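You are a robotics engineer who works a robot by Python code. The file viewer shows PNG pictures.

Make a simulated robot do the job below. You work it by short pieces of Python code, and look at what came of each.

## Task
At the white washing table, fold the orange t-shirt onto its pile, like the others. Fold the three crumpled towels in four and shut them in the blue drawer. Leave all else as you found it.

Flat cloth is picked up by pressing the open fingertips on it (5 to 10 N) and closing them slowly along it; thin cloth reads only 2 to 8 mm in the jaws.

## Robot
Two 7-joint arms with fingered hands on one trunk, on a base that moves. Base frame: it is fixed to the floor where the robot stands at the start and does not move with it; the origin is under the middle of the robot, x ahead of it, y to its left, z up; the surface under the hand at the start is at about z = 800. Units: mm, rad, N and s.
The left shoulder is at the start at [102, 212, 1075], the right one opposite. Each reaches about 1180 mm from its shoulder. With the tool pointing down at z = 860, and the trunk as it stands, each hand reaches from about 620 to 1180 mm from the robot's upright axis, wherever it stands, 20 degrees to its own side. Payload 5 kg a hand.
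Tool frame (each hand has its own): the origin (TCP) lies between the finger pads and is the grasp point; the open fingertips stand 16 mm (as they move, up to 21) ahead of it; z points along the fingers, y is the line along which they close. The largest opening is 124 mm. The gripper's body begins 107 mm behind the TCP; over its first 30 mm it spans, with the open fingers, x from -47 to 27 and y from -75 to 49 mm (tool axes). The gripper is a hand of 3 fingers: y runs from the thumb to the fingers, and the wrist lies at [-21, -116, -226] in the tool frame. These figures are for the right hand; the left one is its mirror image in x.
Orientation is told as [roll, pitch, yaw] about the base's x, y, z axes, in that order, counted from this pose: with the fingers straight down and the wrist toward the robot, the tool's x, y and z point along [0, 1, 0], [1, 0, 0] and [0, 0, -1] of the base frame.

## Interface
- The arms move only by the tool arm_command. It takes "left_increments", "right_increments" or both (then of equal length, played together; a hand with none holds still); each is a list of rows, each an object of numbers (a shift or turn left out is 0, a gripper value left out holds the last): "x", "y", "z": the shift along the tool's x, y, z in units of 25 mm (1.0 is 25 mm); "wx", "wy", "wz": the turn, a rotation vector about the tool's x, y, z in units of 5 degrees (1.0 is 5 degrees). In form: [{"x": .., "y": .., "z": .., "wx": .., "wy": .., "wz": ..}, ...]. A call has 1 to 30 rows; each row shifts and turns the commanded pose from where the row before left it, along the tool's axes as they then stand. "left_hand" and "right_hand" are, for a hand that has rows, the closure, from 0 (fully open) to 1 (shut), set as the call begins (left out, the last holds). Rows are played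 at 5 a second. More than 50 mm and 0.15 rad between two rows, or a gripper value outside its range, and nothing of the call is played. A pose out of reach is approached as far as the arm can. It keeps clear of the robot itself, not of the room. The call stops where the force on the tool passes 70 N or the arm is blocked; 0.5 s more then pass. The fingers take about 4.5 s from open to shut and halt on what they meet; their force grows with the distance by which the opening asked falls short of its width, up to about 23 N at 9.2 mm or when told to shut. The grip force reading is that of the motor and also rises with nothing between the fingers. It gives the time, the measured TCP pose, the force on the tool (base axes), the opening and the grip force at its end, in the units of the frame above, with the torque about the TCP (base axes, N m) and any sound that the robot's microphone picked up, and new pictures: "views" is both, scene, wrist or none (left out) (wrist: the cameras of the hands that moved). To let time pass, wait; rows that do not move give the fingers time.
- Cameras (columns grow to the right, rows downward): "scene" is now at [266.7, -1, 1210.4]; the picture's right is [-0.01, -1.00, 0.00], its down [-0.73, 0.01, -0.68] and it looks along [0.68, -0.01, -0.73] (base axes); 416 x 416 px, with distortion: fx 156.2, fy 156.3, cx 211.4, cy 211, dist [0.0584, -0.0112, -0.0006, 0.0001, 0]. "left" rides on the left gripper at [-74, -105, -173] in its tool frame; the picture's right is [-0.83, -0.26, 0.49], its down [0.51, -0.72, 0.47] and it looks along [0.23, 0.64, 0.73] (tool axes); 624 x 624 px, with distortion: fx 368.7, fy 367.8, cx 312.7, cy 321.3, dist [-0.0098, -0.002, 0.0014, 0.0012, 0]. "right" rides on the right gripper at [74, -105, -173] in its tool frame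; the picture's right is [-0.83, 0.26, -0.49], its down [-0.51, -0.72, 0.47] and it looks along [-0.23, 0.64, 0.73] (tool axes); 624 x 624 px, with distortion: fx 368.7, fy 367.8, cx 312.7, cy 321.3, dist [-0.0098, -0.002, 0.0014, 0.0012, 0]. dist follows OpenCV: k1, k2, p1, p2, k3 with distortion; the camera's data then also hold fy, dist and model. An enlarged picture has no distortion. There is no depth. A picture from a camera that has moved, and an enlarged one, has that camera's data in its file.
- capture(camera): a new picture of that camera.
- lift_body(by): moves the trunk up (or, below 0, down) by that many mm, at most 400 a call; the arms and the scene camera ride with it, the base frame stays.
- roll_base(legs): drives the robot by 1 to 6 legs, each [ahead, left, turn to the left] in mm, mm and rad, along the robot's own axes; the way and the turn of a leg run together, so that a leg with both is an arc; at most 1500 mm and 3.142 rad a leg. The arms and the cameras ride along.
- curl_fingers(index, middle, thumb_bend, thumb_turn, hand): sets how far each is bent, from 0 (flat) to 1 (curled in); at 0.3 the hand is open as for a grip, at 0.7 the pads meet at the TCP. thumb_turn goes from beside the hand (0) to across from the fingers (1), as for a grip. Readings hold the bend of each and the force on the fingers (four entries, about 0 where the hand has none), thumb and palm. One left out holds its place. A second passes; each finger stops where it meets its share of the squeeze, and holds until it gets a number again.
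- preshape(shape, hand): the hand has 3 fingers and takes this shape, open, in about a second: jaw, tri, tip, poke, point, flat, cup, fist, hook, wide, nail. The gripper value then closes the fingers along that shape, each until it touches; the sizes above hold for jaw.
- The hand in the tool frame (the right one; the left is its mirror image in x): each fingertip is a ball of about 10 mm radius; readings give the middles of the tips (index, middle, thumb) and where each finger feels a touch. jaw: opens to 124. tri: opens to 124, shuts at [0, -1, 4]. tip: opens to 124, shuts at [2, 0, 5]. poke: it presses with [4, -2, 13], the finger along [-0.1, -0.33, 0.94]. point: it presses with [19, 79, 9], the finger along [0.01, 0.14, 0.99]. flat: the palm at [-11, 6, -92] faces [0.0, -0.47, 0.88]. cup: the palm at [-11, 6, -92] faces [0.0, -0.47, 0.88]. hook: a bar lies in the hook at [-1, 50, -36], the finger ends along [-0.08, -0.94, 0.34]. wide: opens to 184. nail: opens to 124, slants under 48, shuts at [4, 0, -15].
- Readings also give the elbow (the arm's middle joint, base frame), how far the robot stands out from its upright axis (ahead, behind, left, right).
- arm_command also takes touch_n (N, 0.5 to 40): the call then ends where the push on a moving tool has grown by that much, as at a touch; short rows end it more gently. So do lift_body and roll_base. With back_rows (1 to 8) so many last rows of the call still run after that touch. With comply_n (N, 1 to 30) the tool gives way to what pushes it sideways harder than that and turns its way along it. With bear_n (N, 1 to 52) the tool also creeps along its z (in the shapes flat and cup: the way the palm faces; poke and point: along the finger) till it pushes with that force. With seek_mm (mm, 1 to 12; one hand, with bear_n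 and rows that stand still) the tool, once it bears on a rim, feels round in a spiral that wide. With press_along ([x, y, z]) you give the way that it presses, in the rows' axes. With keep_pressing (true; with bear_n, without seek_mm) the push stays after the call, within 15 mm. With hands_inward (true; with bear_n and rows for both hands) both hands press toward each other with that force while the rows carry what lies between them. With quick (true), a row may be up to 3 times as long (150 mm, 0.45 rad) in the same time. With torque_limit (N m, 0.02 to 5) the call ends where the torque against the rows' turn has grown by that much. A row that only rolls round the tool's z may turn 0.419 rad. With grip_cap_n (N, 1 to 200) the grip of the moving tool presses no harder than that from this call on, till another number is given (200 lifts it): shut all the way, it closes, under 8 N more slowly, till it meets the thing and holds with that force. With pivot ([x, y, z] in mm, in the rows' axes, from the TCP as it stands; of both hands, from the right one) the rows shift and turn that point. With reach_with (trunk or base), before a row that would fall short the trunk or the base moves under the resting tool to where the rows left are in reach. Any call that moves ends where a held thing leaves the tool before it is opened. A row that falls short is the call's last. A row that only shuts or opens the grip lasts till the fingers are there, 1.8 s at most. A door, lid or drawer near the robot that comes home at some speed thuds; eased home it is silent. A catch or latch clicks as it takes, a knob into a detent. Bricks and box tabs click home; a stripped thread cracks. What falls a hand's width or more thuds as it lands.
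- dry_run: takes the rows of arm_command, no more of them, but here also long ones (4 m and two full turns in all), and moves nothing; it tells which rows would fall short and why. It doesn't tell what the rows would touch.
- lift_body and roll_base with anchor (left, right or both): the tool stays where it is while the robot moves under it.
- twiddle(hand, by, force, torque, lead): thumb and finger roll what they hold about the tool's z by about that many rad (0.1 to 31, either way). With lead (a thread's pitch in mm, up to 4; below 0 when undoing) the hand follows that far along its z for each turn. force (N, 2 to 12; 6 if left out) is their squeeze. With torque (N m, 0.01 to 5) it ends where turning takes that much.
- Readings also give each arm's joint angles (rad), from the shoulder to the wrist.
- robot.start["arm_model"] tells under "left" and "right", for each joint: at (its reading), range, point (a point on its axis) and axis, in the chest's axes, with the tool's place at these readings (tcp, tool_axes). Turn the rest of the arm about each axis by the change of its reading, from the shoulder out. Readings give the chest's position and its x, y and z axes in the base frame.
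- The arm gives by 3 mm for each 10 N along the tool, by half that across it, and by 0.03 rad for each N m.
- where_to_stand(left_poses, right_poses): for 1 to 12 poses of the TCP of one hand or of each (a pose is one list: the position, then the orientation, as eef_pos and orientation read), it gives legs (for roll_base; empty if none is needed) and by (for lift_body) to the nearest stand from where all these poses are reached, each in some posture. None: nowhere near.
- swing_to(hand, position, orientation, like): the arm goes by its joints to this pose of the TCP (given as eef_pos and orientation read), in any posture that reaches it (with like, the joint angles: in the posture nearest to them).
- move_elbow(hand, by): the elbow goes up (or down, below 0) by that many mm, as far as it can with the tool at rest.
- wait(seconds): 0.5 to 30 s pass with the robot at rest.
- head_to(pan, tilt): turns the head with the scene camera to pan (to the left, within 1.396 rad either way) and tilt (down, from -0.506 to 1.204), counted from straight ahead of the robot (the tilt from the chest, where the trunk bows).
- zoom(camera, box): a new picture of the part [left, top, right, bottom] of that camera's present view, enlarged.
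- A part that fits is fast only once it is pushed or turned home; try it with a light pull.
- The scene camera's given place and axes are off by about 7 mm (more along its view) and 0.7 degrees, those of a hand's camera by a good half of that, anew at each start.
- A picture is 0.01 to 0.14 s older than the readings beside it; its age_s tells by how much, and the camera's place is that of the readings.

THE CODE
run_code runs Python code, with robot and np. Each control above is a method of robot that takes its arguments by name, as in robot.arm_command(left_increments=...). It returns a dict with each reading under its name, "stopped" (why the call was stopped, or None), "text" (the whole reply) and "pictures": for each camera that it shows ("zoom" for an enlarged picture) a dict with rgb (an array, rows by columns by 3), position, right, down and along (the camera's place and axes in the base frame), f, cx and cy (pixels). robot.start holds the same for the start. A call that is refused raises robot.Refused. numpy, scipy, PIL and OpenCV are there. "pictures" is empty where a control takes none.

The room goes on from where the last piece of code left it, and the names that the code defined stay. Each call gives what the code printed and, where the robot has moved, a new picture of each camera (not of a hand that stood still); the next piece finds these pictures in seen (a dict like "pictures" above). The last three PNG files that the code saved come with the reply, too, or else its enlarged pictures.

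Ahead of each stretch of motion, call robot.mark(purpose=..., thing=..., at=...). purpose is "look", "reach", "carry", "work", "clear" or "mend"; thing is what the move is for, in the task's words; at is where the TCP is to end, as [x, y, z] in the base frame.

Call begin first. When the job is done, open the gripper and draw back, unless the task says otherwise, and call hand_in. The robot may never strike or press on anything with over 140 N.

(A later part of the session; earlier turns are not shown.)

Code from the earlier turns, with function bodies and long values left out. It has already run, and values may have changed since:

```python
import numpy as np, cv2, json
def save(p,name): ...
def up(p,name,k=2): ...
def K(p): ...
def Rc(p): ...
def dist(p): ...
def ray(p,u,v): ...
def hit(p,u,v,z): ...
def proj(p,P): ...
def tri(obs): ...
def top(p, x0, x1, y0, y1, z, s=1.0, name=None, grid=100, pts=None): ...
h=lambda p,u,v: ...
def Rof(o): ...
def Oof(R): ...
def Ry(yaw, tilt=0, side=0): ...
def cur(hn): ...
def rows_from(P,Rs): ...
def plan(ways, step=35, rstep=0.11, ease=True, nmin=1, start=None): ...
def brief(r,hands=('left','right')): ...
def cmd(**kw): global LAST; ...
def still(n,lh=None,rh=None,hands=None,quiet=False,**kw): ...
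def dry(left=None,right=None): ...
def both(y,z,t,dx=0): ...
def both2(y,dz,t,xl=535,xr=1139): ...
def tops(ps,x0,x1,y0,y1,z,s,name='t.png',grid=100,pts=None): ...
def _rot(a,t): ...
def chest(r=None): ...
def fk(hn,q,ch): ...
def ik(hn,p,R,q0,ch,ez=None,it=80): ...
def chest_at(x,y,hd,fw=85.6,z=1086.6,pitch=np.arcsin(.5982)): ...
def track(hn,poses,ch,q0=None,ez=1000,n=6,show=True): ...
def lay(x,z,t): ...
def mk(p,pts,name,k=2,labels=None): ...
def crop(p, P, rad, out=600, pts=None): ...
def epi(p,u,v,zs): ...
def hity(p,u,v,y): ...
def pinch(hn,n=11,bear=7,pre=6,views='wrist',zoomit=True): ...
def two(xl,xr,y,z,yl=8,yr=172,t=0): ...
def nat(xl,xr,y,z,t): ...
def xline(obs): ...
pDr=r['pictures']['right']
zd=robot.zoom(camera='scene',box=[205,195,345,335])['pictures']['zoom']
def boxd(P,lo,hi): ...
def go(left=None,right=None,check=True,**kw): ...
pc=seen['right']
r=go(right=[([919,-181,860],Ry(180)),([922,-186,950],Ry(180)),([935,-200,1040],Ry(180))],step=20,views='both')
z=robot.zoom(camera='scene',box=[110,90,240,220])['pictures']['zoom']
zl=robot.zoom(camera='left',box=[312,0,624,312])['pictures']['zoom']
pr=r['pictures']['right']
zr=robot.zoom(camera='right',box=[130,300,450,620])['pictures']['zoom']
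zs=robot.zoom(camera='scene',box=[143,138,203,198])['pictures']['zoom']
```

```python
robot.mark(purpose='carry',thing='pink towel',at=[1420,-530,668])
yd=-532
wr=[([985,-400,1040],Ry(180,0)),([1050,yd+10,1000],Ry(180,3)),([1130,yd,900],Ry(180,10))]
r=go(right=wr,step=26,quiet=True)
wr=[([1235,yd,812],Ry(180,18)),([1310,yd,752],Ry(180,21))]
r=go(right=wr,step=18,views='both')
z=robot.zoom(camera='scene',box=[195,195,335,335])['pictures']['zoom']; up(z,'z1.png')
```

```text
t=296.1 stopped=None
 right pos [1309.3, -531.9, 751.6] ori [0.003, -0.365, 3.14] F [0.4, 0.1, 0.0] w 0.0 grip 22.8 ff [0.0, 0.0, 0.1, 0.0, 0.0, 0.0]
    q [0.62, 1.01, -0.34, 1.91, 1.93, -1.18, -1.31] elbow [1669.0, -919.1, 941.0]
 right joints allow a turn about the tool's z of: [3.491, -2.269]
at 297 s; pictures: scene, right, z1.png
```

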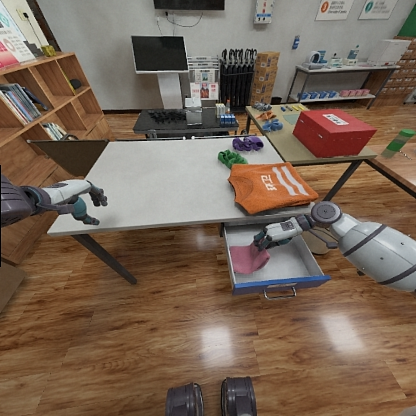

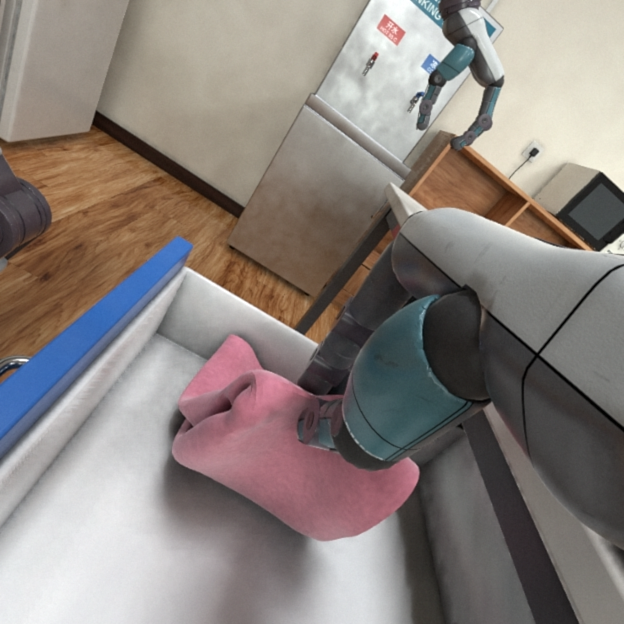

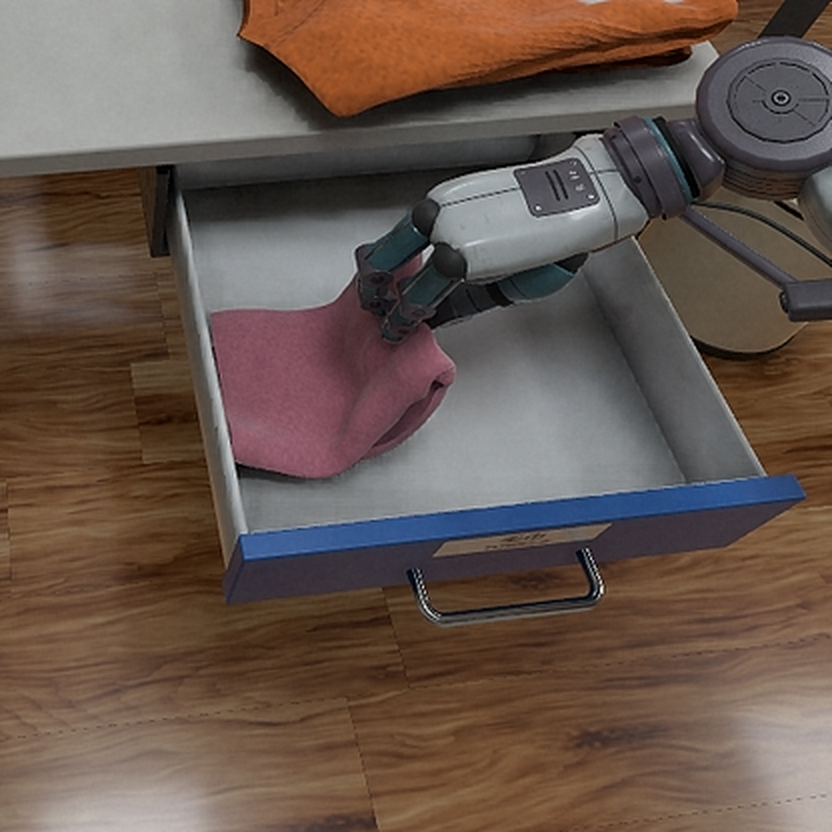

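```python
wr=[([1372,yd,698],Ry(180,21)),([1402,yd,672],Ry(180,21))]
r=go(right=wr,step=14,views='both')
z=robot.zoom(camera='scene',box=[205,205,315,315])['pictures']['zoom']; up(z,'z1.png')
```

```text
t=299.4 stopped=None
 right pos [1401.4, -532.2, 671.3] ori [0.002, -0.374, 3.14] F [0.7, 0.1, 0.4] w 0.0 grip 23.3 ff [0.0, 0.0, 0.0, 0.1, 0.0, 0.0]
    q [0.55, 1.0, -0.3, 1.66, 2.01, -1.27, -1.59] elbow [1666.8, -936.9, 934.8]
 right joints allow a turn about the tool's z of: [1.047, -1.92]
at 300 s; pictures: scene, right, z1.png
```

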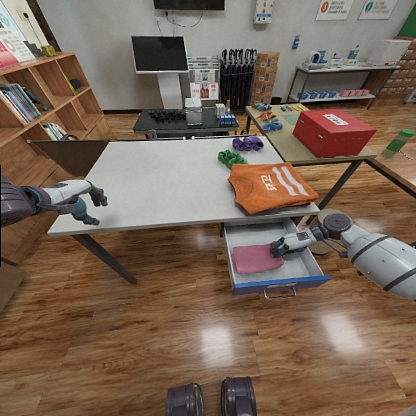

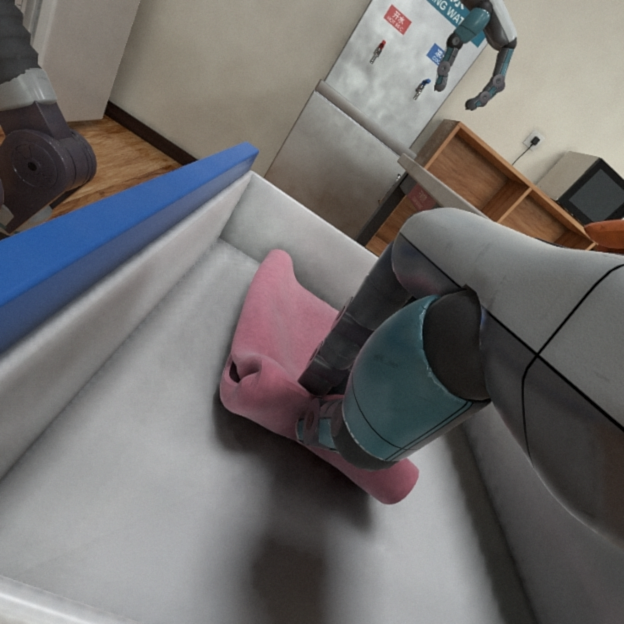

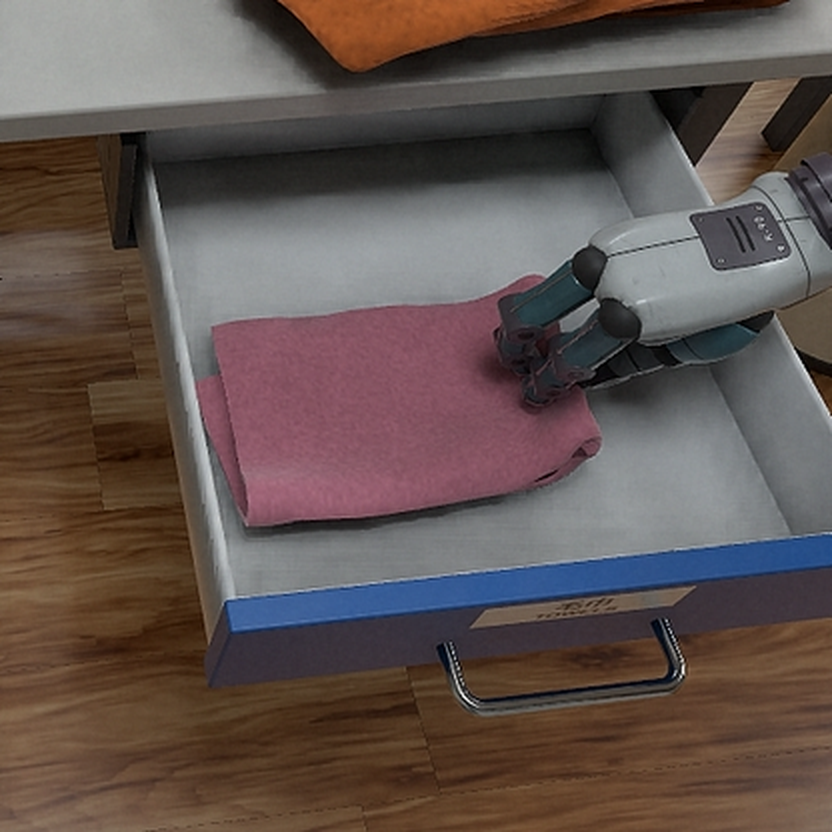

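```python
robot.mark(purpose='clear',thing='pink towel',at=[1410,yd,800])
r=go(right=[([1408,yd,668],Ry(180,20))],rh=0.62,nmin=7,ease=False,quiet=True)
r=go(right=[([1422,yd,708],Ry(180,17)),([1415,yd,790],Ry(178,8))],step=24,views='both')
pk1=r['pictures']['right']
z=robot.zoom(camera='scene',box=[205,205,315,315])['pictures']['zoom']; up(z,'z1.png'); zk1=z
zr=robot.zoom(camera='right',box=[100,250,474,624])['pictures']['zoom']; up(zr,'z2.png',1)
tops([z,pk1],1150,1560,-700,-300,648,1.8,grid=50)
```

```text
t=303.4 stopped=None
 right pos [1415.5, -531.3, 790.0] ori [0.001, -0.141, 3.106] F [0.3, -0.1, -0.2] w 47.7 grip 0.1 ff [0.0, 0.0, 0.0, 0.0, 0.0, 0.1]
    q [0.61, 1.21, -0.27, 1.92, 1.91, -1.23, -1.26] elbow [1715.1, -930.1, 1026.1]
 right joints allow a turn about the tool's z of: [0.873, -2.269]
at 303 s; pictures: scene, right, z1.png, z2.png, t.png
```

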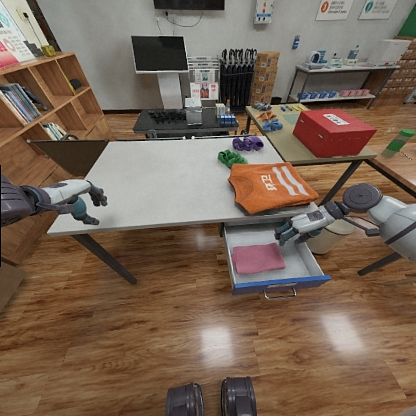

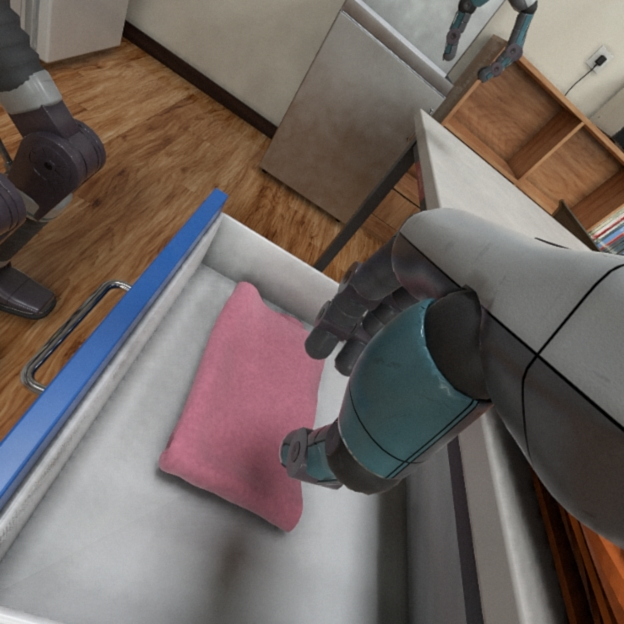

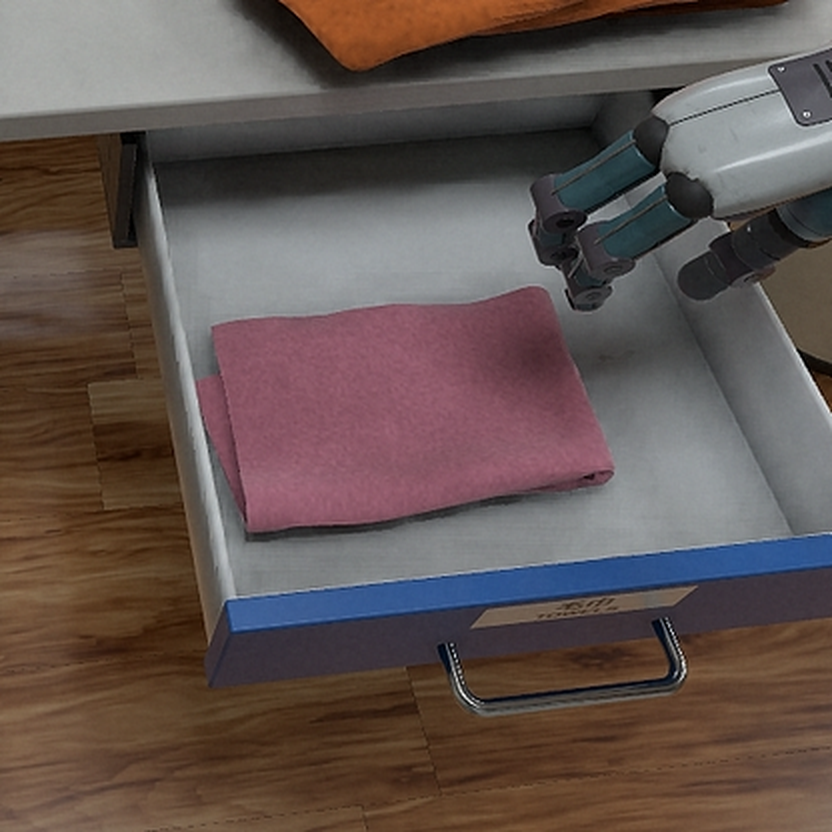

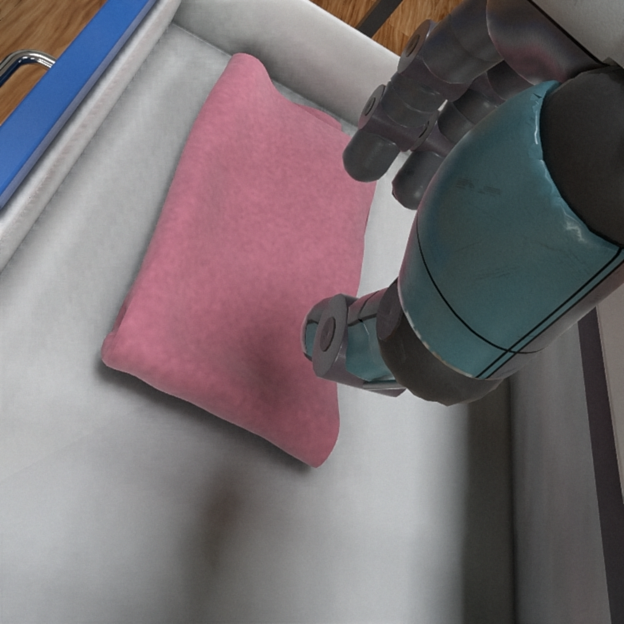

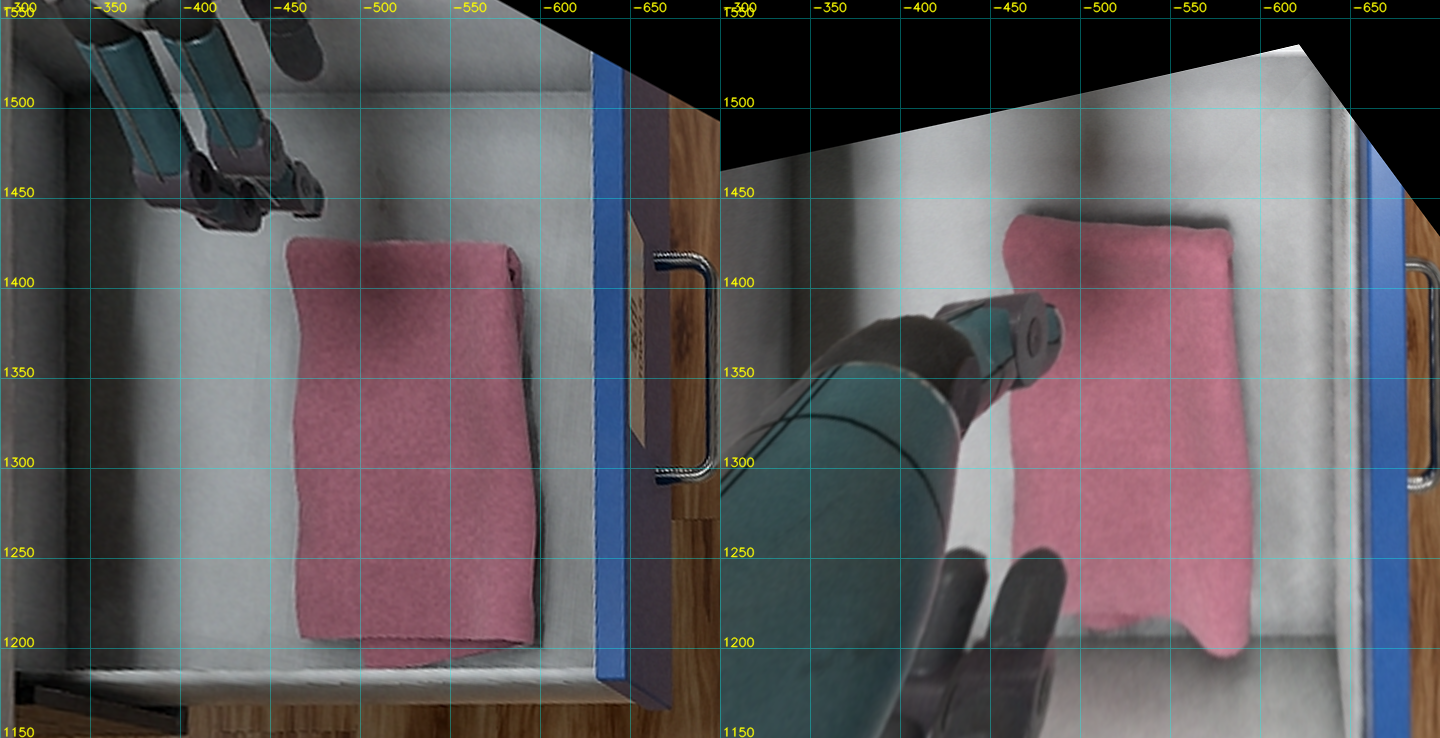

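```python
robot.mark(purpose='reach',thing='green towel',at=[1300,-110,1020])
r=go(left=[([740,-430,950],Ry(85,8)),([800,-400,975],Ry(65,5)),([880,-350,990],Ry(45,5))],right=[([1405,-525,900],Ry(170,5)),([1370,-450,990],Ry(145,5)),([1310,-310,1020],Ry(112,5))],step=30,rh=0.58,quiet=True)
r=robot.roll_base(legs=[[200,0,0]]); LAST=r; brief(r); print(r['robot x, y, heading'])
hC={k:robot.capture(camera=k)['pictures'][k] for k in ('scene','left','right')}
def zoom_at(cam,P,rad,p=None):
    p=p or robot.capture(camera=cam)['pictures'][cam]
    u,v=proj(p,P)[0]; d=np.linalg.norm(np.array(P)-p['position']); r_=rad*p['f']/d; W=p['rgb'].shape[1]
    r_=min(r_,W/2); u=min(max(u,r_),W-r_); v=min(max(v,r_),W-r_)
    return robot.zoom(camera=cam,box=[float(u-r_),float(v-r_),float(u+r_),float(v+r_)])['pictures']['zoom']
G=[1285,20,830]
gs=zoom_at('scene',G,150); gl=zoom_at('left',G,130); gr=zoom_at('right',G,130)
up(gs,'z1.png'); up(gl,'z2.png',1); up(gr,'z3.png',1)
```

```text
t=309.4 stopped=None
 left pos [878.6, -153.4, 990.3] ori [0.002, -0.087, 0.787] F [-0.6, 0.2, -0.2] w 52.7 grip 0.1 ff [0.0, 0.0, 0.0, 0.1, 0.0, 0.0]
    q [1.78, 1.06, -1.19, 2.01, 1.38, -1.01, 0.15] elbow [445.9, -528.9, 1135.0]
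 right pos [1307.1, -113.1, 1020.0] ori [0.002, -0.087, 1.962] F [-0.1, -0.5, 0.0] w 51.7 grip 0.1 ff [0.0, 0.0, 0.0, 0.0, 0.0, 0.1]
    q [1.38, 0.89, -0.55, 1.98, 1.03, -1.42, 0.35] elbow [1630.1, -523.1, 1017.9]
[1058.8, -861.6, 1.576]
at 309 s; pictures: scene, right, left, z1.png, z2.png, z3.png
```

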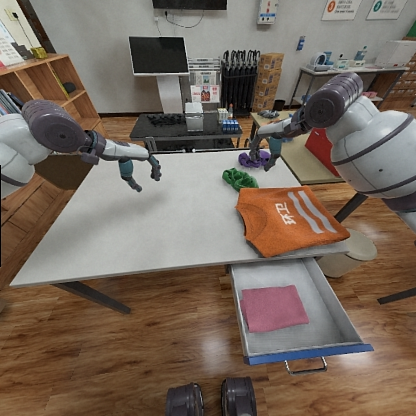

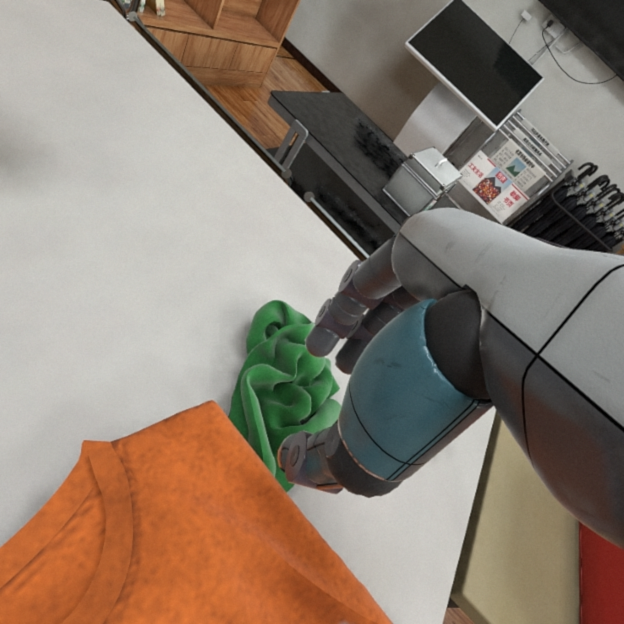

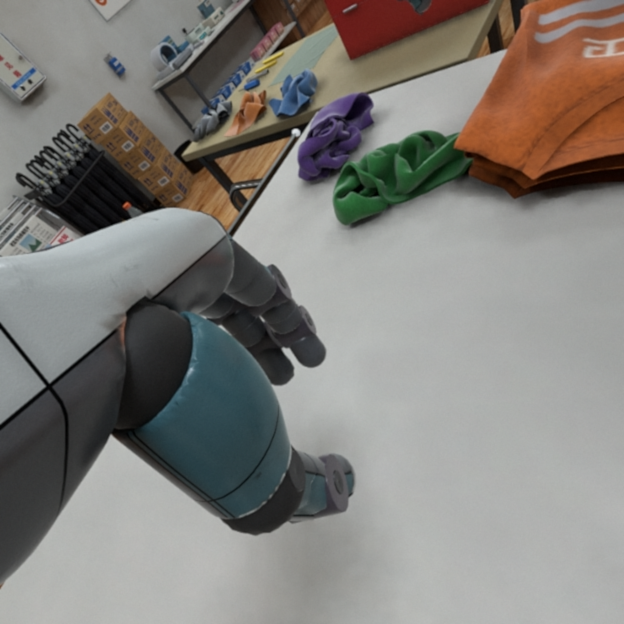

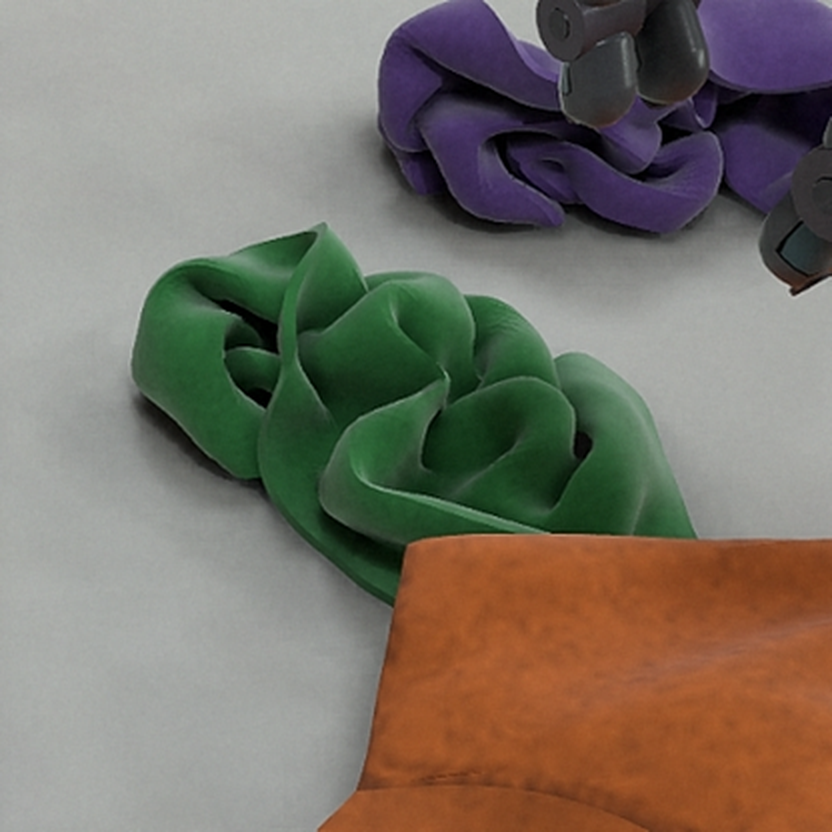

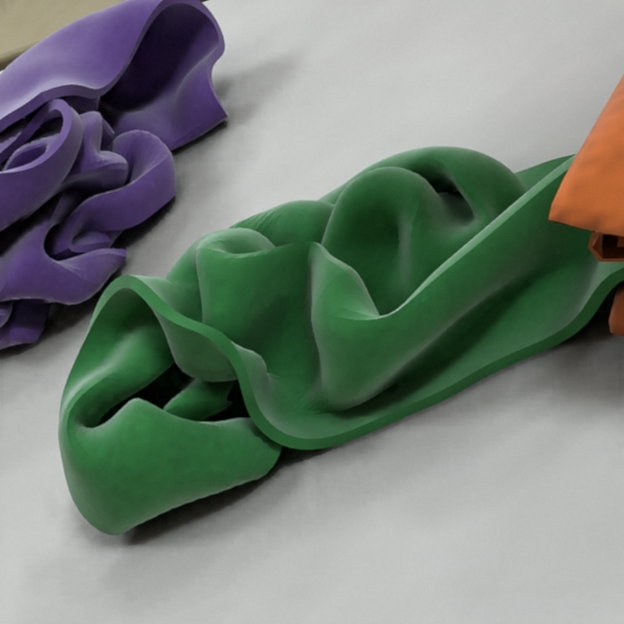

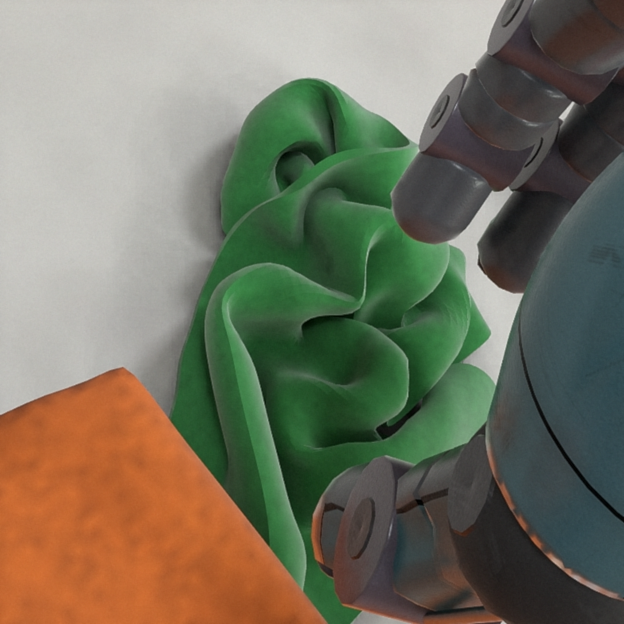

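```python
def dens(poly,n=200):
    poly=np.array(poly,float); t=np.r_[0,np.cumsum(np.linalg.norm(np.diff(poly,axis=0),axis=1))]; s=np.linspace(0,t[-1],n)
    return np.stack([np.interp(s,t,poly[:,0]),np.interp(s,t,poly[:,1])],1)
def curve3d(p1,pts1,p2,poly2,zlo=795,zhi=1300):
    D=dens(poly2); out=[]
    for u,v in pts1:
        c=[tri([(p1,u,v),(p2,a,b)]) for a,b in D]; e=np.array([x[1][0] if zlo<x[0][2]<zhi else 99 for x in c])
        loc=[i for i in range(len(e)) if e[i]<=e[max(0,i-3):i+4].min() and e[i]<7]
        print((u,v),[(c[i][0].round().tolist(),float(e[i])) for i in loc[::2] ][:4])
polyr=[(175,400),(195,310),(228,238),(270,200),(330,160),(370,150),(412,150)]
curve3d(gl,[(480,370),(310,445),(255,410),(235,355),(205,330),(165,315),(130,281)],gr,polyr)
print()
polys=np.array([(390,600),(300,535),(263,470),(270,410),(290,365),(289,310),(303,265),(322,228),(270,243),(215,260),(175,268),(140,330)])/2
curve3d(gl,[(310,445),(255,410),(235,355),(205,330),(165,315),(130,281),(100,310),(70,385)],gs,polys)
```

```text
(480, 370) [([1274.0, -41.0, 804.0], 2.5)]
(310, 445) [([1244.0, 15.0, 803.0], 0.1)]
(255, 410) [([1238.0, 26.0, 827.0], 0.0)]
(235, 355) [([1240.0, 25.0, 851.0], 0.1)]
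(205, 330) [([1243.0, 33.0, 862.0], 0.1)]
(165, 315) [([1245.0, 48.0, 870.0], 0.1)]
(130, 281) [([1256.0, 64.0, 879.0], 0.1)]

(310, 445) [([1235.0, 8.0, 810.0], 0.2)]
(255, 410) [([1234.0, 22.0, 831.0], 0.0)]
(235, 355) [([1239.0, 23.0, 852.0], 0.3), ([1178.0, -25.0, 901.0], 2.2)]
(205, 330) [([1239.0, 30.0, 865.0], 0.3), ([1183.0, -15.0, 905.0], 0.1)]
(165, 315) [([1245.0, 48.0, 869.0], 0.1)]
(130, 281) [([1254.0, 63.0, 879.0], 1.0)]
(100, 310) [([1261.0, 88.0, 863.0], 2.2)]
(70, 385) [([1273.0, 135.0, 824.0], 0.0), ([1257.0, 120.0, 836.0], 0.1)]
at 309 s; pictures: none, as the robot has not moved
```

```python
robot.mark(purpose='reach',thing='green towel',at=[1257,52,861])
r=go(right=[([1280,0,985],Ry(145,3)),([1258,52,915],Ry(160,0))],step=24,rh=0.74,views='wrist')
E=np.array([(1240,25,851),(1242,33,862),(1245,48,870),(1256,64,879),(1261,88,863)])
g2=zoom_at('right',[1255,52,865],75); 
Rt=Ry(160); tips=np.array([1257,52,861])+np.array([[8,26,5],[-16,26,5],[0,-27,4]])@Rt.T
mk(g2,np.vstack([E,tips]),'z1.png',1)
g3=zoom_at('left',[1255,52,865],90); mk(g3,np.vstack([E,tips]),'z2.png',1)
```

```text
t=312.0 stopped=None
 right pos [1257.9, 52.5, 914.2] ori [0.0, 0.002, 2.791] F [0.1, -0.4, 0.2] w 32.5 grip 0.1 ff [0.1, 0.0, 0.0, 0.1, 0.1, 0.0]
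    q [1.62, 0.5, -0.7, 1.09, 1.39, -1.46, -0.86] elbow [1476.9, -384.1, 1031.0]
 right joints allow a turn about the tool's z of: [3.665, -0.873]
at 312 s; pictures: scene, right, z1.png, z2.png
```

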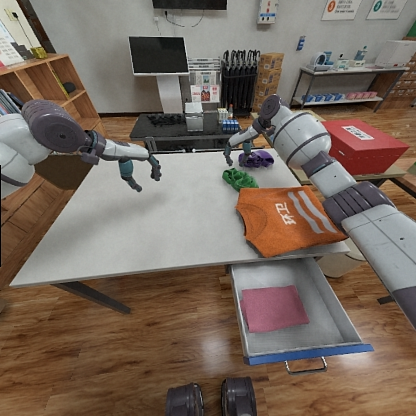

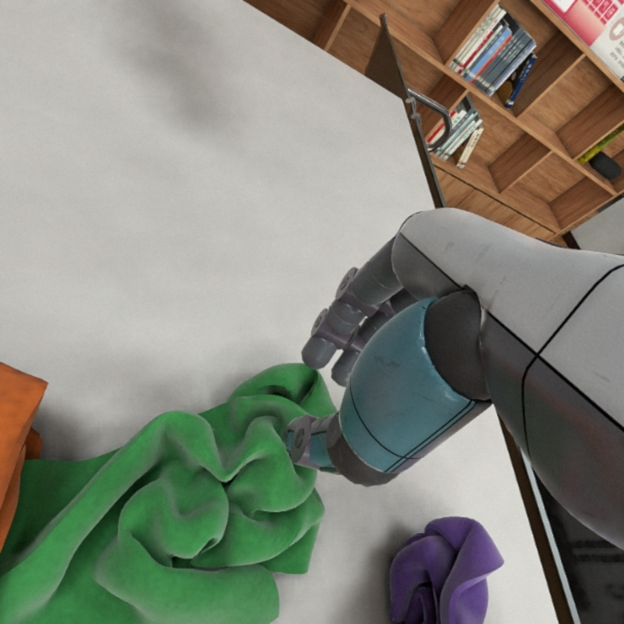

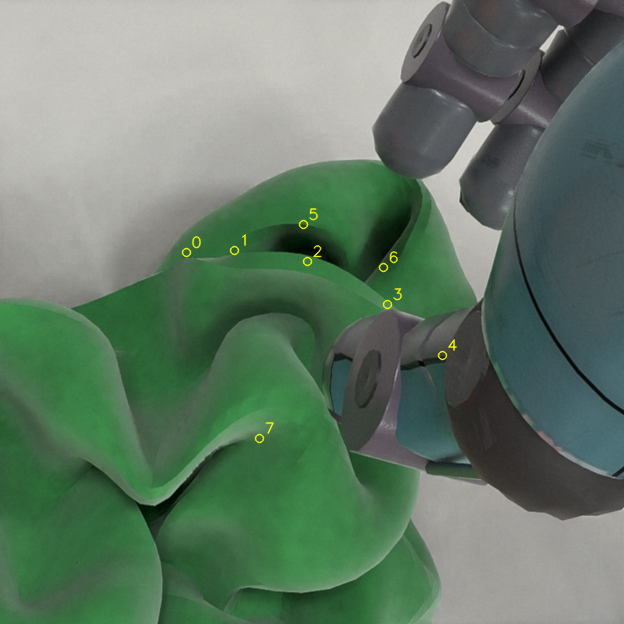

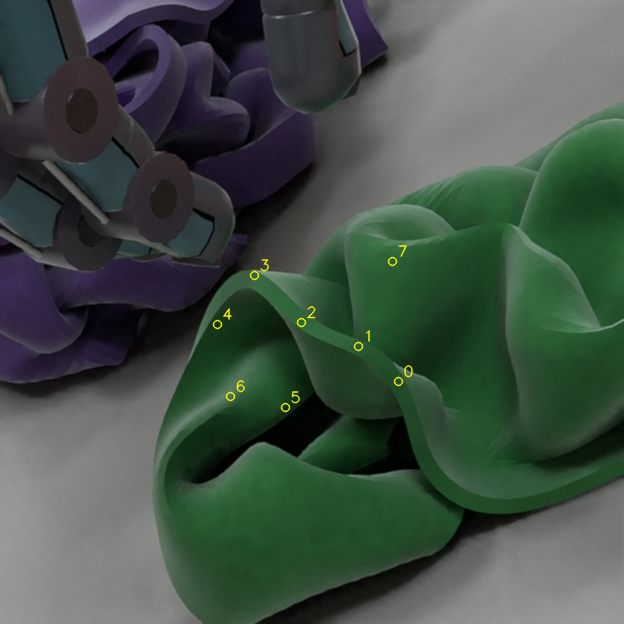

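```python
r=go(right=[([1246,54,890],Ry(160)),([1245,54,858],Ry(160))],step=12,rh=0.80,views='wrist',quiet=True)
a=zoom_at('left',[1255,52,865],90); up(a,'z1.png',1)
robot.mark(purpose='work',thing='green towel',at=[1245,54,858])
r=still(7,rh=1,views='wrist')
a=zoom_at('left',[1255,52,865],90); up(a,'z2.png',1)
a=zoom_at('right',[1250,52,865],70); up(a,'z3.png',1)
```

```text
t=316.8 stopped=None
 right pos [1245.4, 54.5, 857.9] ori [-0.004, 0.0, 2.791] F [0.0, -0.5, 0.0] w 0.0 grip 22.8 ff [0.0, 0.1, 0.1, 0.0, 0.0, 0.0]
    q [1.57, 0.48, -0.73, 1.06, 1.38, -1.38, -0.9] elbow [1468.0, -388.9, 1009.0]
 right joints allow a turn about the tool's z of: [3.491, -0.873]
at 317 s; pictures: scene, right, z1.png, z2.png, z3.png
```

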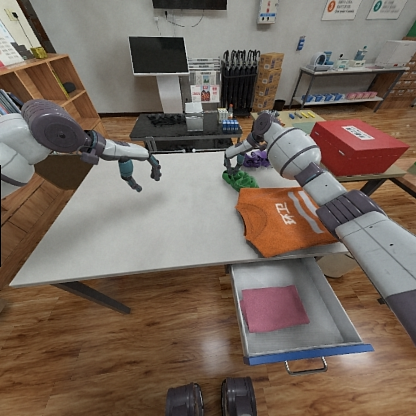

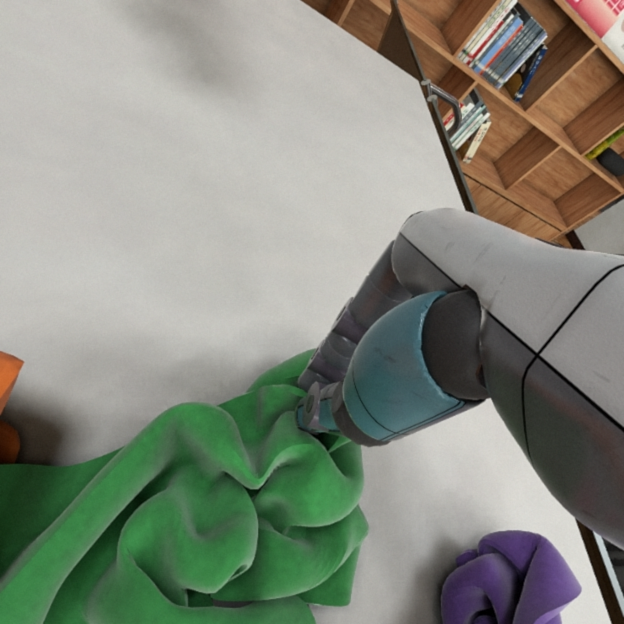

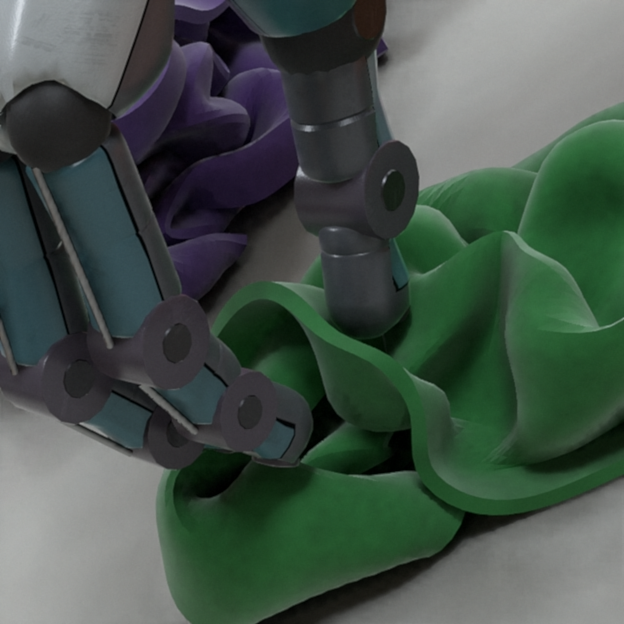

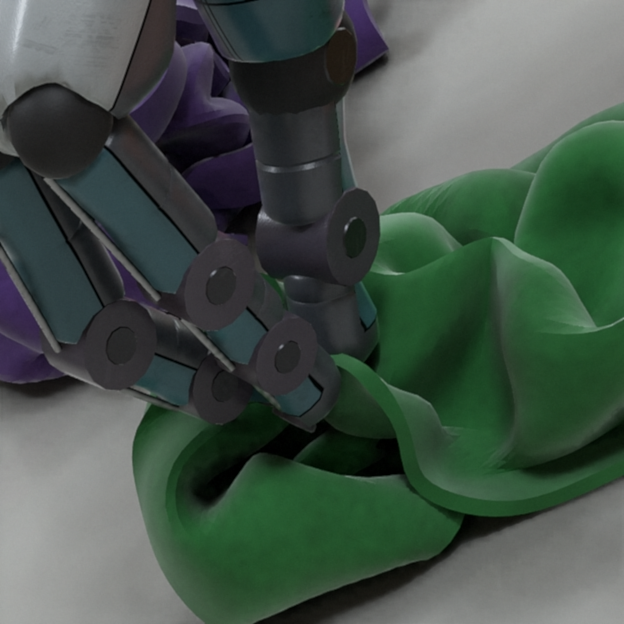

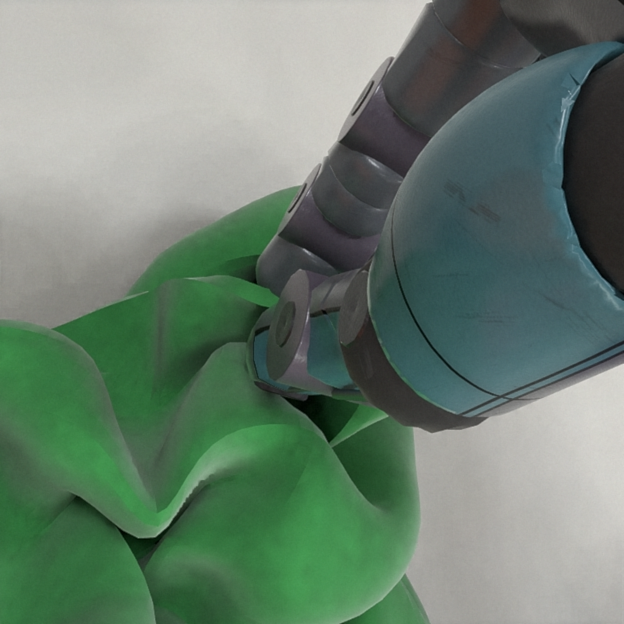

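```python
robot.mark(purpose='carry',thing='green towel',at=[1000,0,1220])
wr=[([1235,62,900],Ry(160)),([1170,85,1010],Ry(150,5)),([1070,50,1140],Ry(128,15)),([1000,0,1220],Ry(110,22))]
wl=[([870,-160,990],Ry(45,5)),([830,-180,990],Ry(45,5)),([760,-200,990],Ry(42,5)),([700,-200,990],Ry(40,5))]
r=go(left=wl,right=wr,step=22,views='both')
H=np.array(r['right_eef_pos'])-[0,0,170]
zs1=zoom_at('scene',H,260); up(zs1,'z1.png')
```

```text
t=321.9 stopped=None
 left pos [699.5, -199.7, 990.1] ori [0.002, -0.091, 0.704] F [-0.1, 0.5, -0.1] w 52.7 grip 0.1 ff [0.0, 0.0, 0.0, 0.0, 0.0, 0.0]
    q [1.66, 1.38, -1.08, 1.95, 1.78, -0.96, -0.39] elbow [382.9, -666.2, 1167.0]
 right pos [1001.1, 0.4, 1221.0] ori [0.003, -0.382, 1.922] F [0.1, 0.2, -0.3] w 0.0 grip 23.0 ff [0.0, 0.0, 0.0, 0.0, 0.0, 0.0]
    q [1.82, 0.3, -0.77, 1.7, 0.64, -1.48, 0.6] elbow [1389.0, -328.0, 1101.9]
 left joints allow a turn about the tool's z of: [2.793, -2.967] | right joints allow a turn about the tool's z of: [2.443, -3.316]
at 323 s; pictures: scene, right, left, z1.png
```

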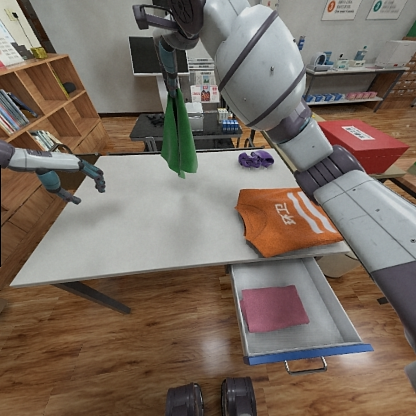

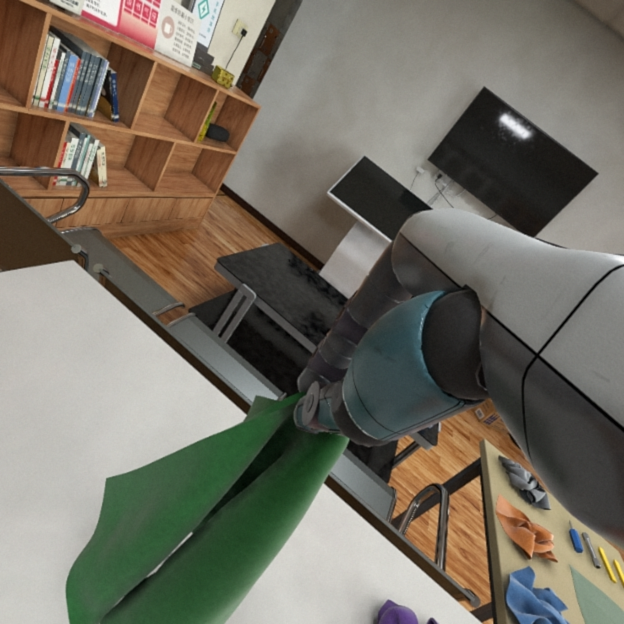

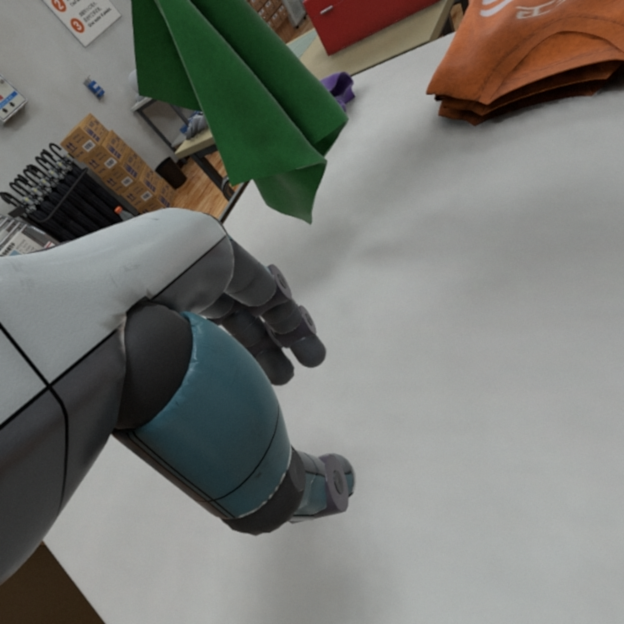

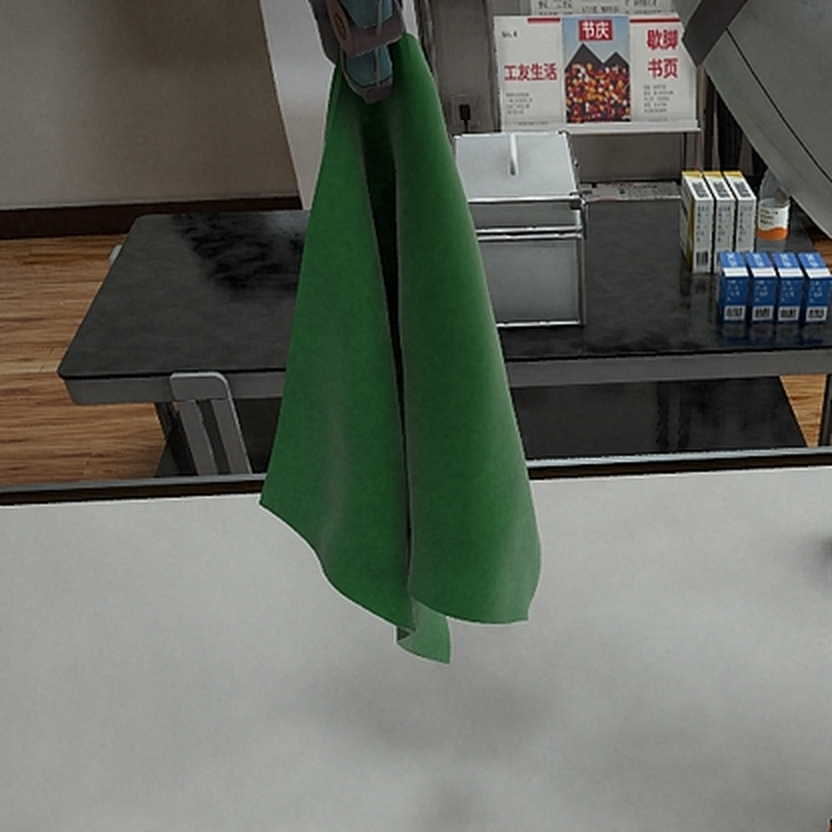

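```python
zl1=robot.zoom(camera='left',box=[115,0,365,250])['pictures']['zoom']; up(zl1,'z1.png',1)
zr1=robot.zoom(camera='right',box=[50,324,350,624])['pictures']['zoom']; up(zr1,'z2.png',1)
pl=r['pictures']['left']; pr=r['pictures']['right']; P=np.array(r['right_eef_pos'])
for nm,o in [('low',[h(zs1,450,663),(pl,311,223)]),('r',[h(zs1,528,620),(pl,347,120)]),('l',[h(zs1,261,503),(pl,230,184),(pr,106,478)]),('mid',[h(zs1,412,628),(pl,326,162)])]:
    X,e=tri(o); print(nm,X.round(),e,np.linalg.norm(X-P).round())
```

```text
low [996.  27. 859.] [2. 2.] 363.0
r [1055.  -70.  959.] [2.8 2.8] 276.0
l [ 910.    5. 1003.] [8.7 4.6 5.4] 236.0
mid [988. -64. 954.] [2.3 2.3] 275.0
at 326 s; pictures: z1.png, z2.png
```

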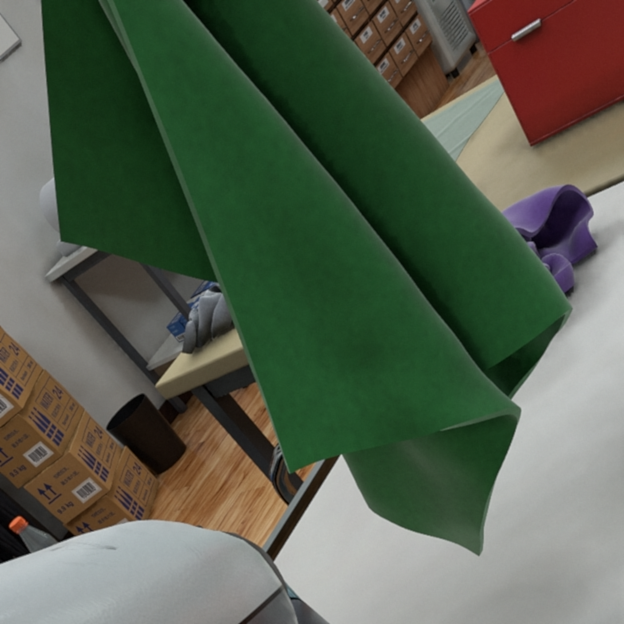

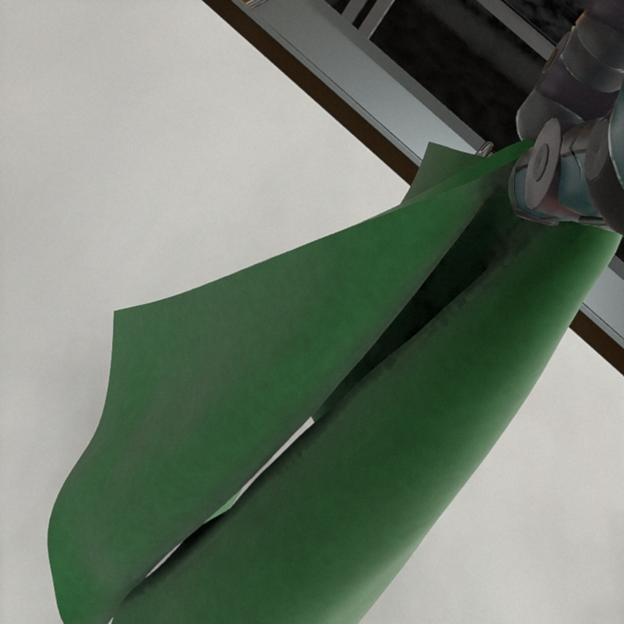

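```python
robot.mark(purpose='work',thing='green towel',at=[940,-245,850])
wr=[([975,60,1185],Ry(108,20)),([962,40,1135],Ry(106,18)),([950,-100,985],Ry(104,18)),([940,-245,855],Ry(102,18))]
r=go(right=wr,step=22,views='both')
def look(P,rad,cams=('scene','left','right'),box=None,z=806,s=1.3):
    ps={}
    for i,c in enumerate(cams):
        ps[c]=zoom_at(c,P,rad) if c=='scene' else robot.capture(camera=c)['pictures'][c]
    if 'scene' in ps: up(ps['scene'],'z1.png')
    box=box or (P[0]-rad,P[0]+rad,P[1]-rad,P[1]+rad)
    tops([ps[c] for c in cams],*box,z,s,grid=50)
    return ps
ps=look([930,-70,810],240)
```

```text
t=331.9 stopped=None
 right pos [939.2, -245.2, 855.0] ori [0.005, -0.311, 1.784] F [0.0, 0.0, -0.2] w 0.0 grip 22.8 ff [0.0, 0.0, 0.0, 0.0, 0.1, 0.1]
    q [1.26, 0.36, -1.18, 2.19, 0.01, -1.62, 1.09] elbow [1409.0, -460.9, 873.2]
 right joints allow a turn about the tool's z of: [1.396, -4.712]
at 332 s; pictures: scene, right, z1.png, t.png
```

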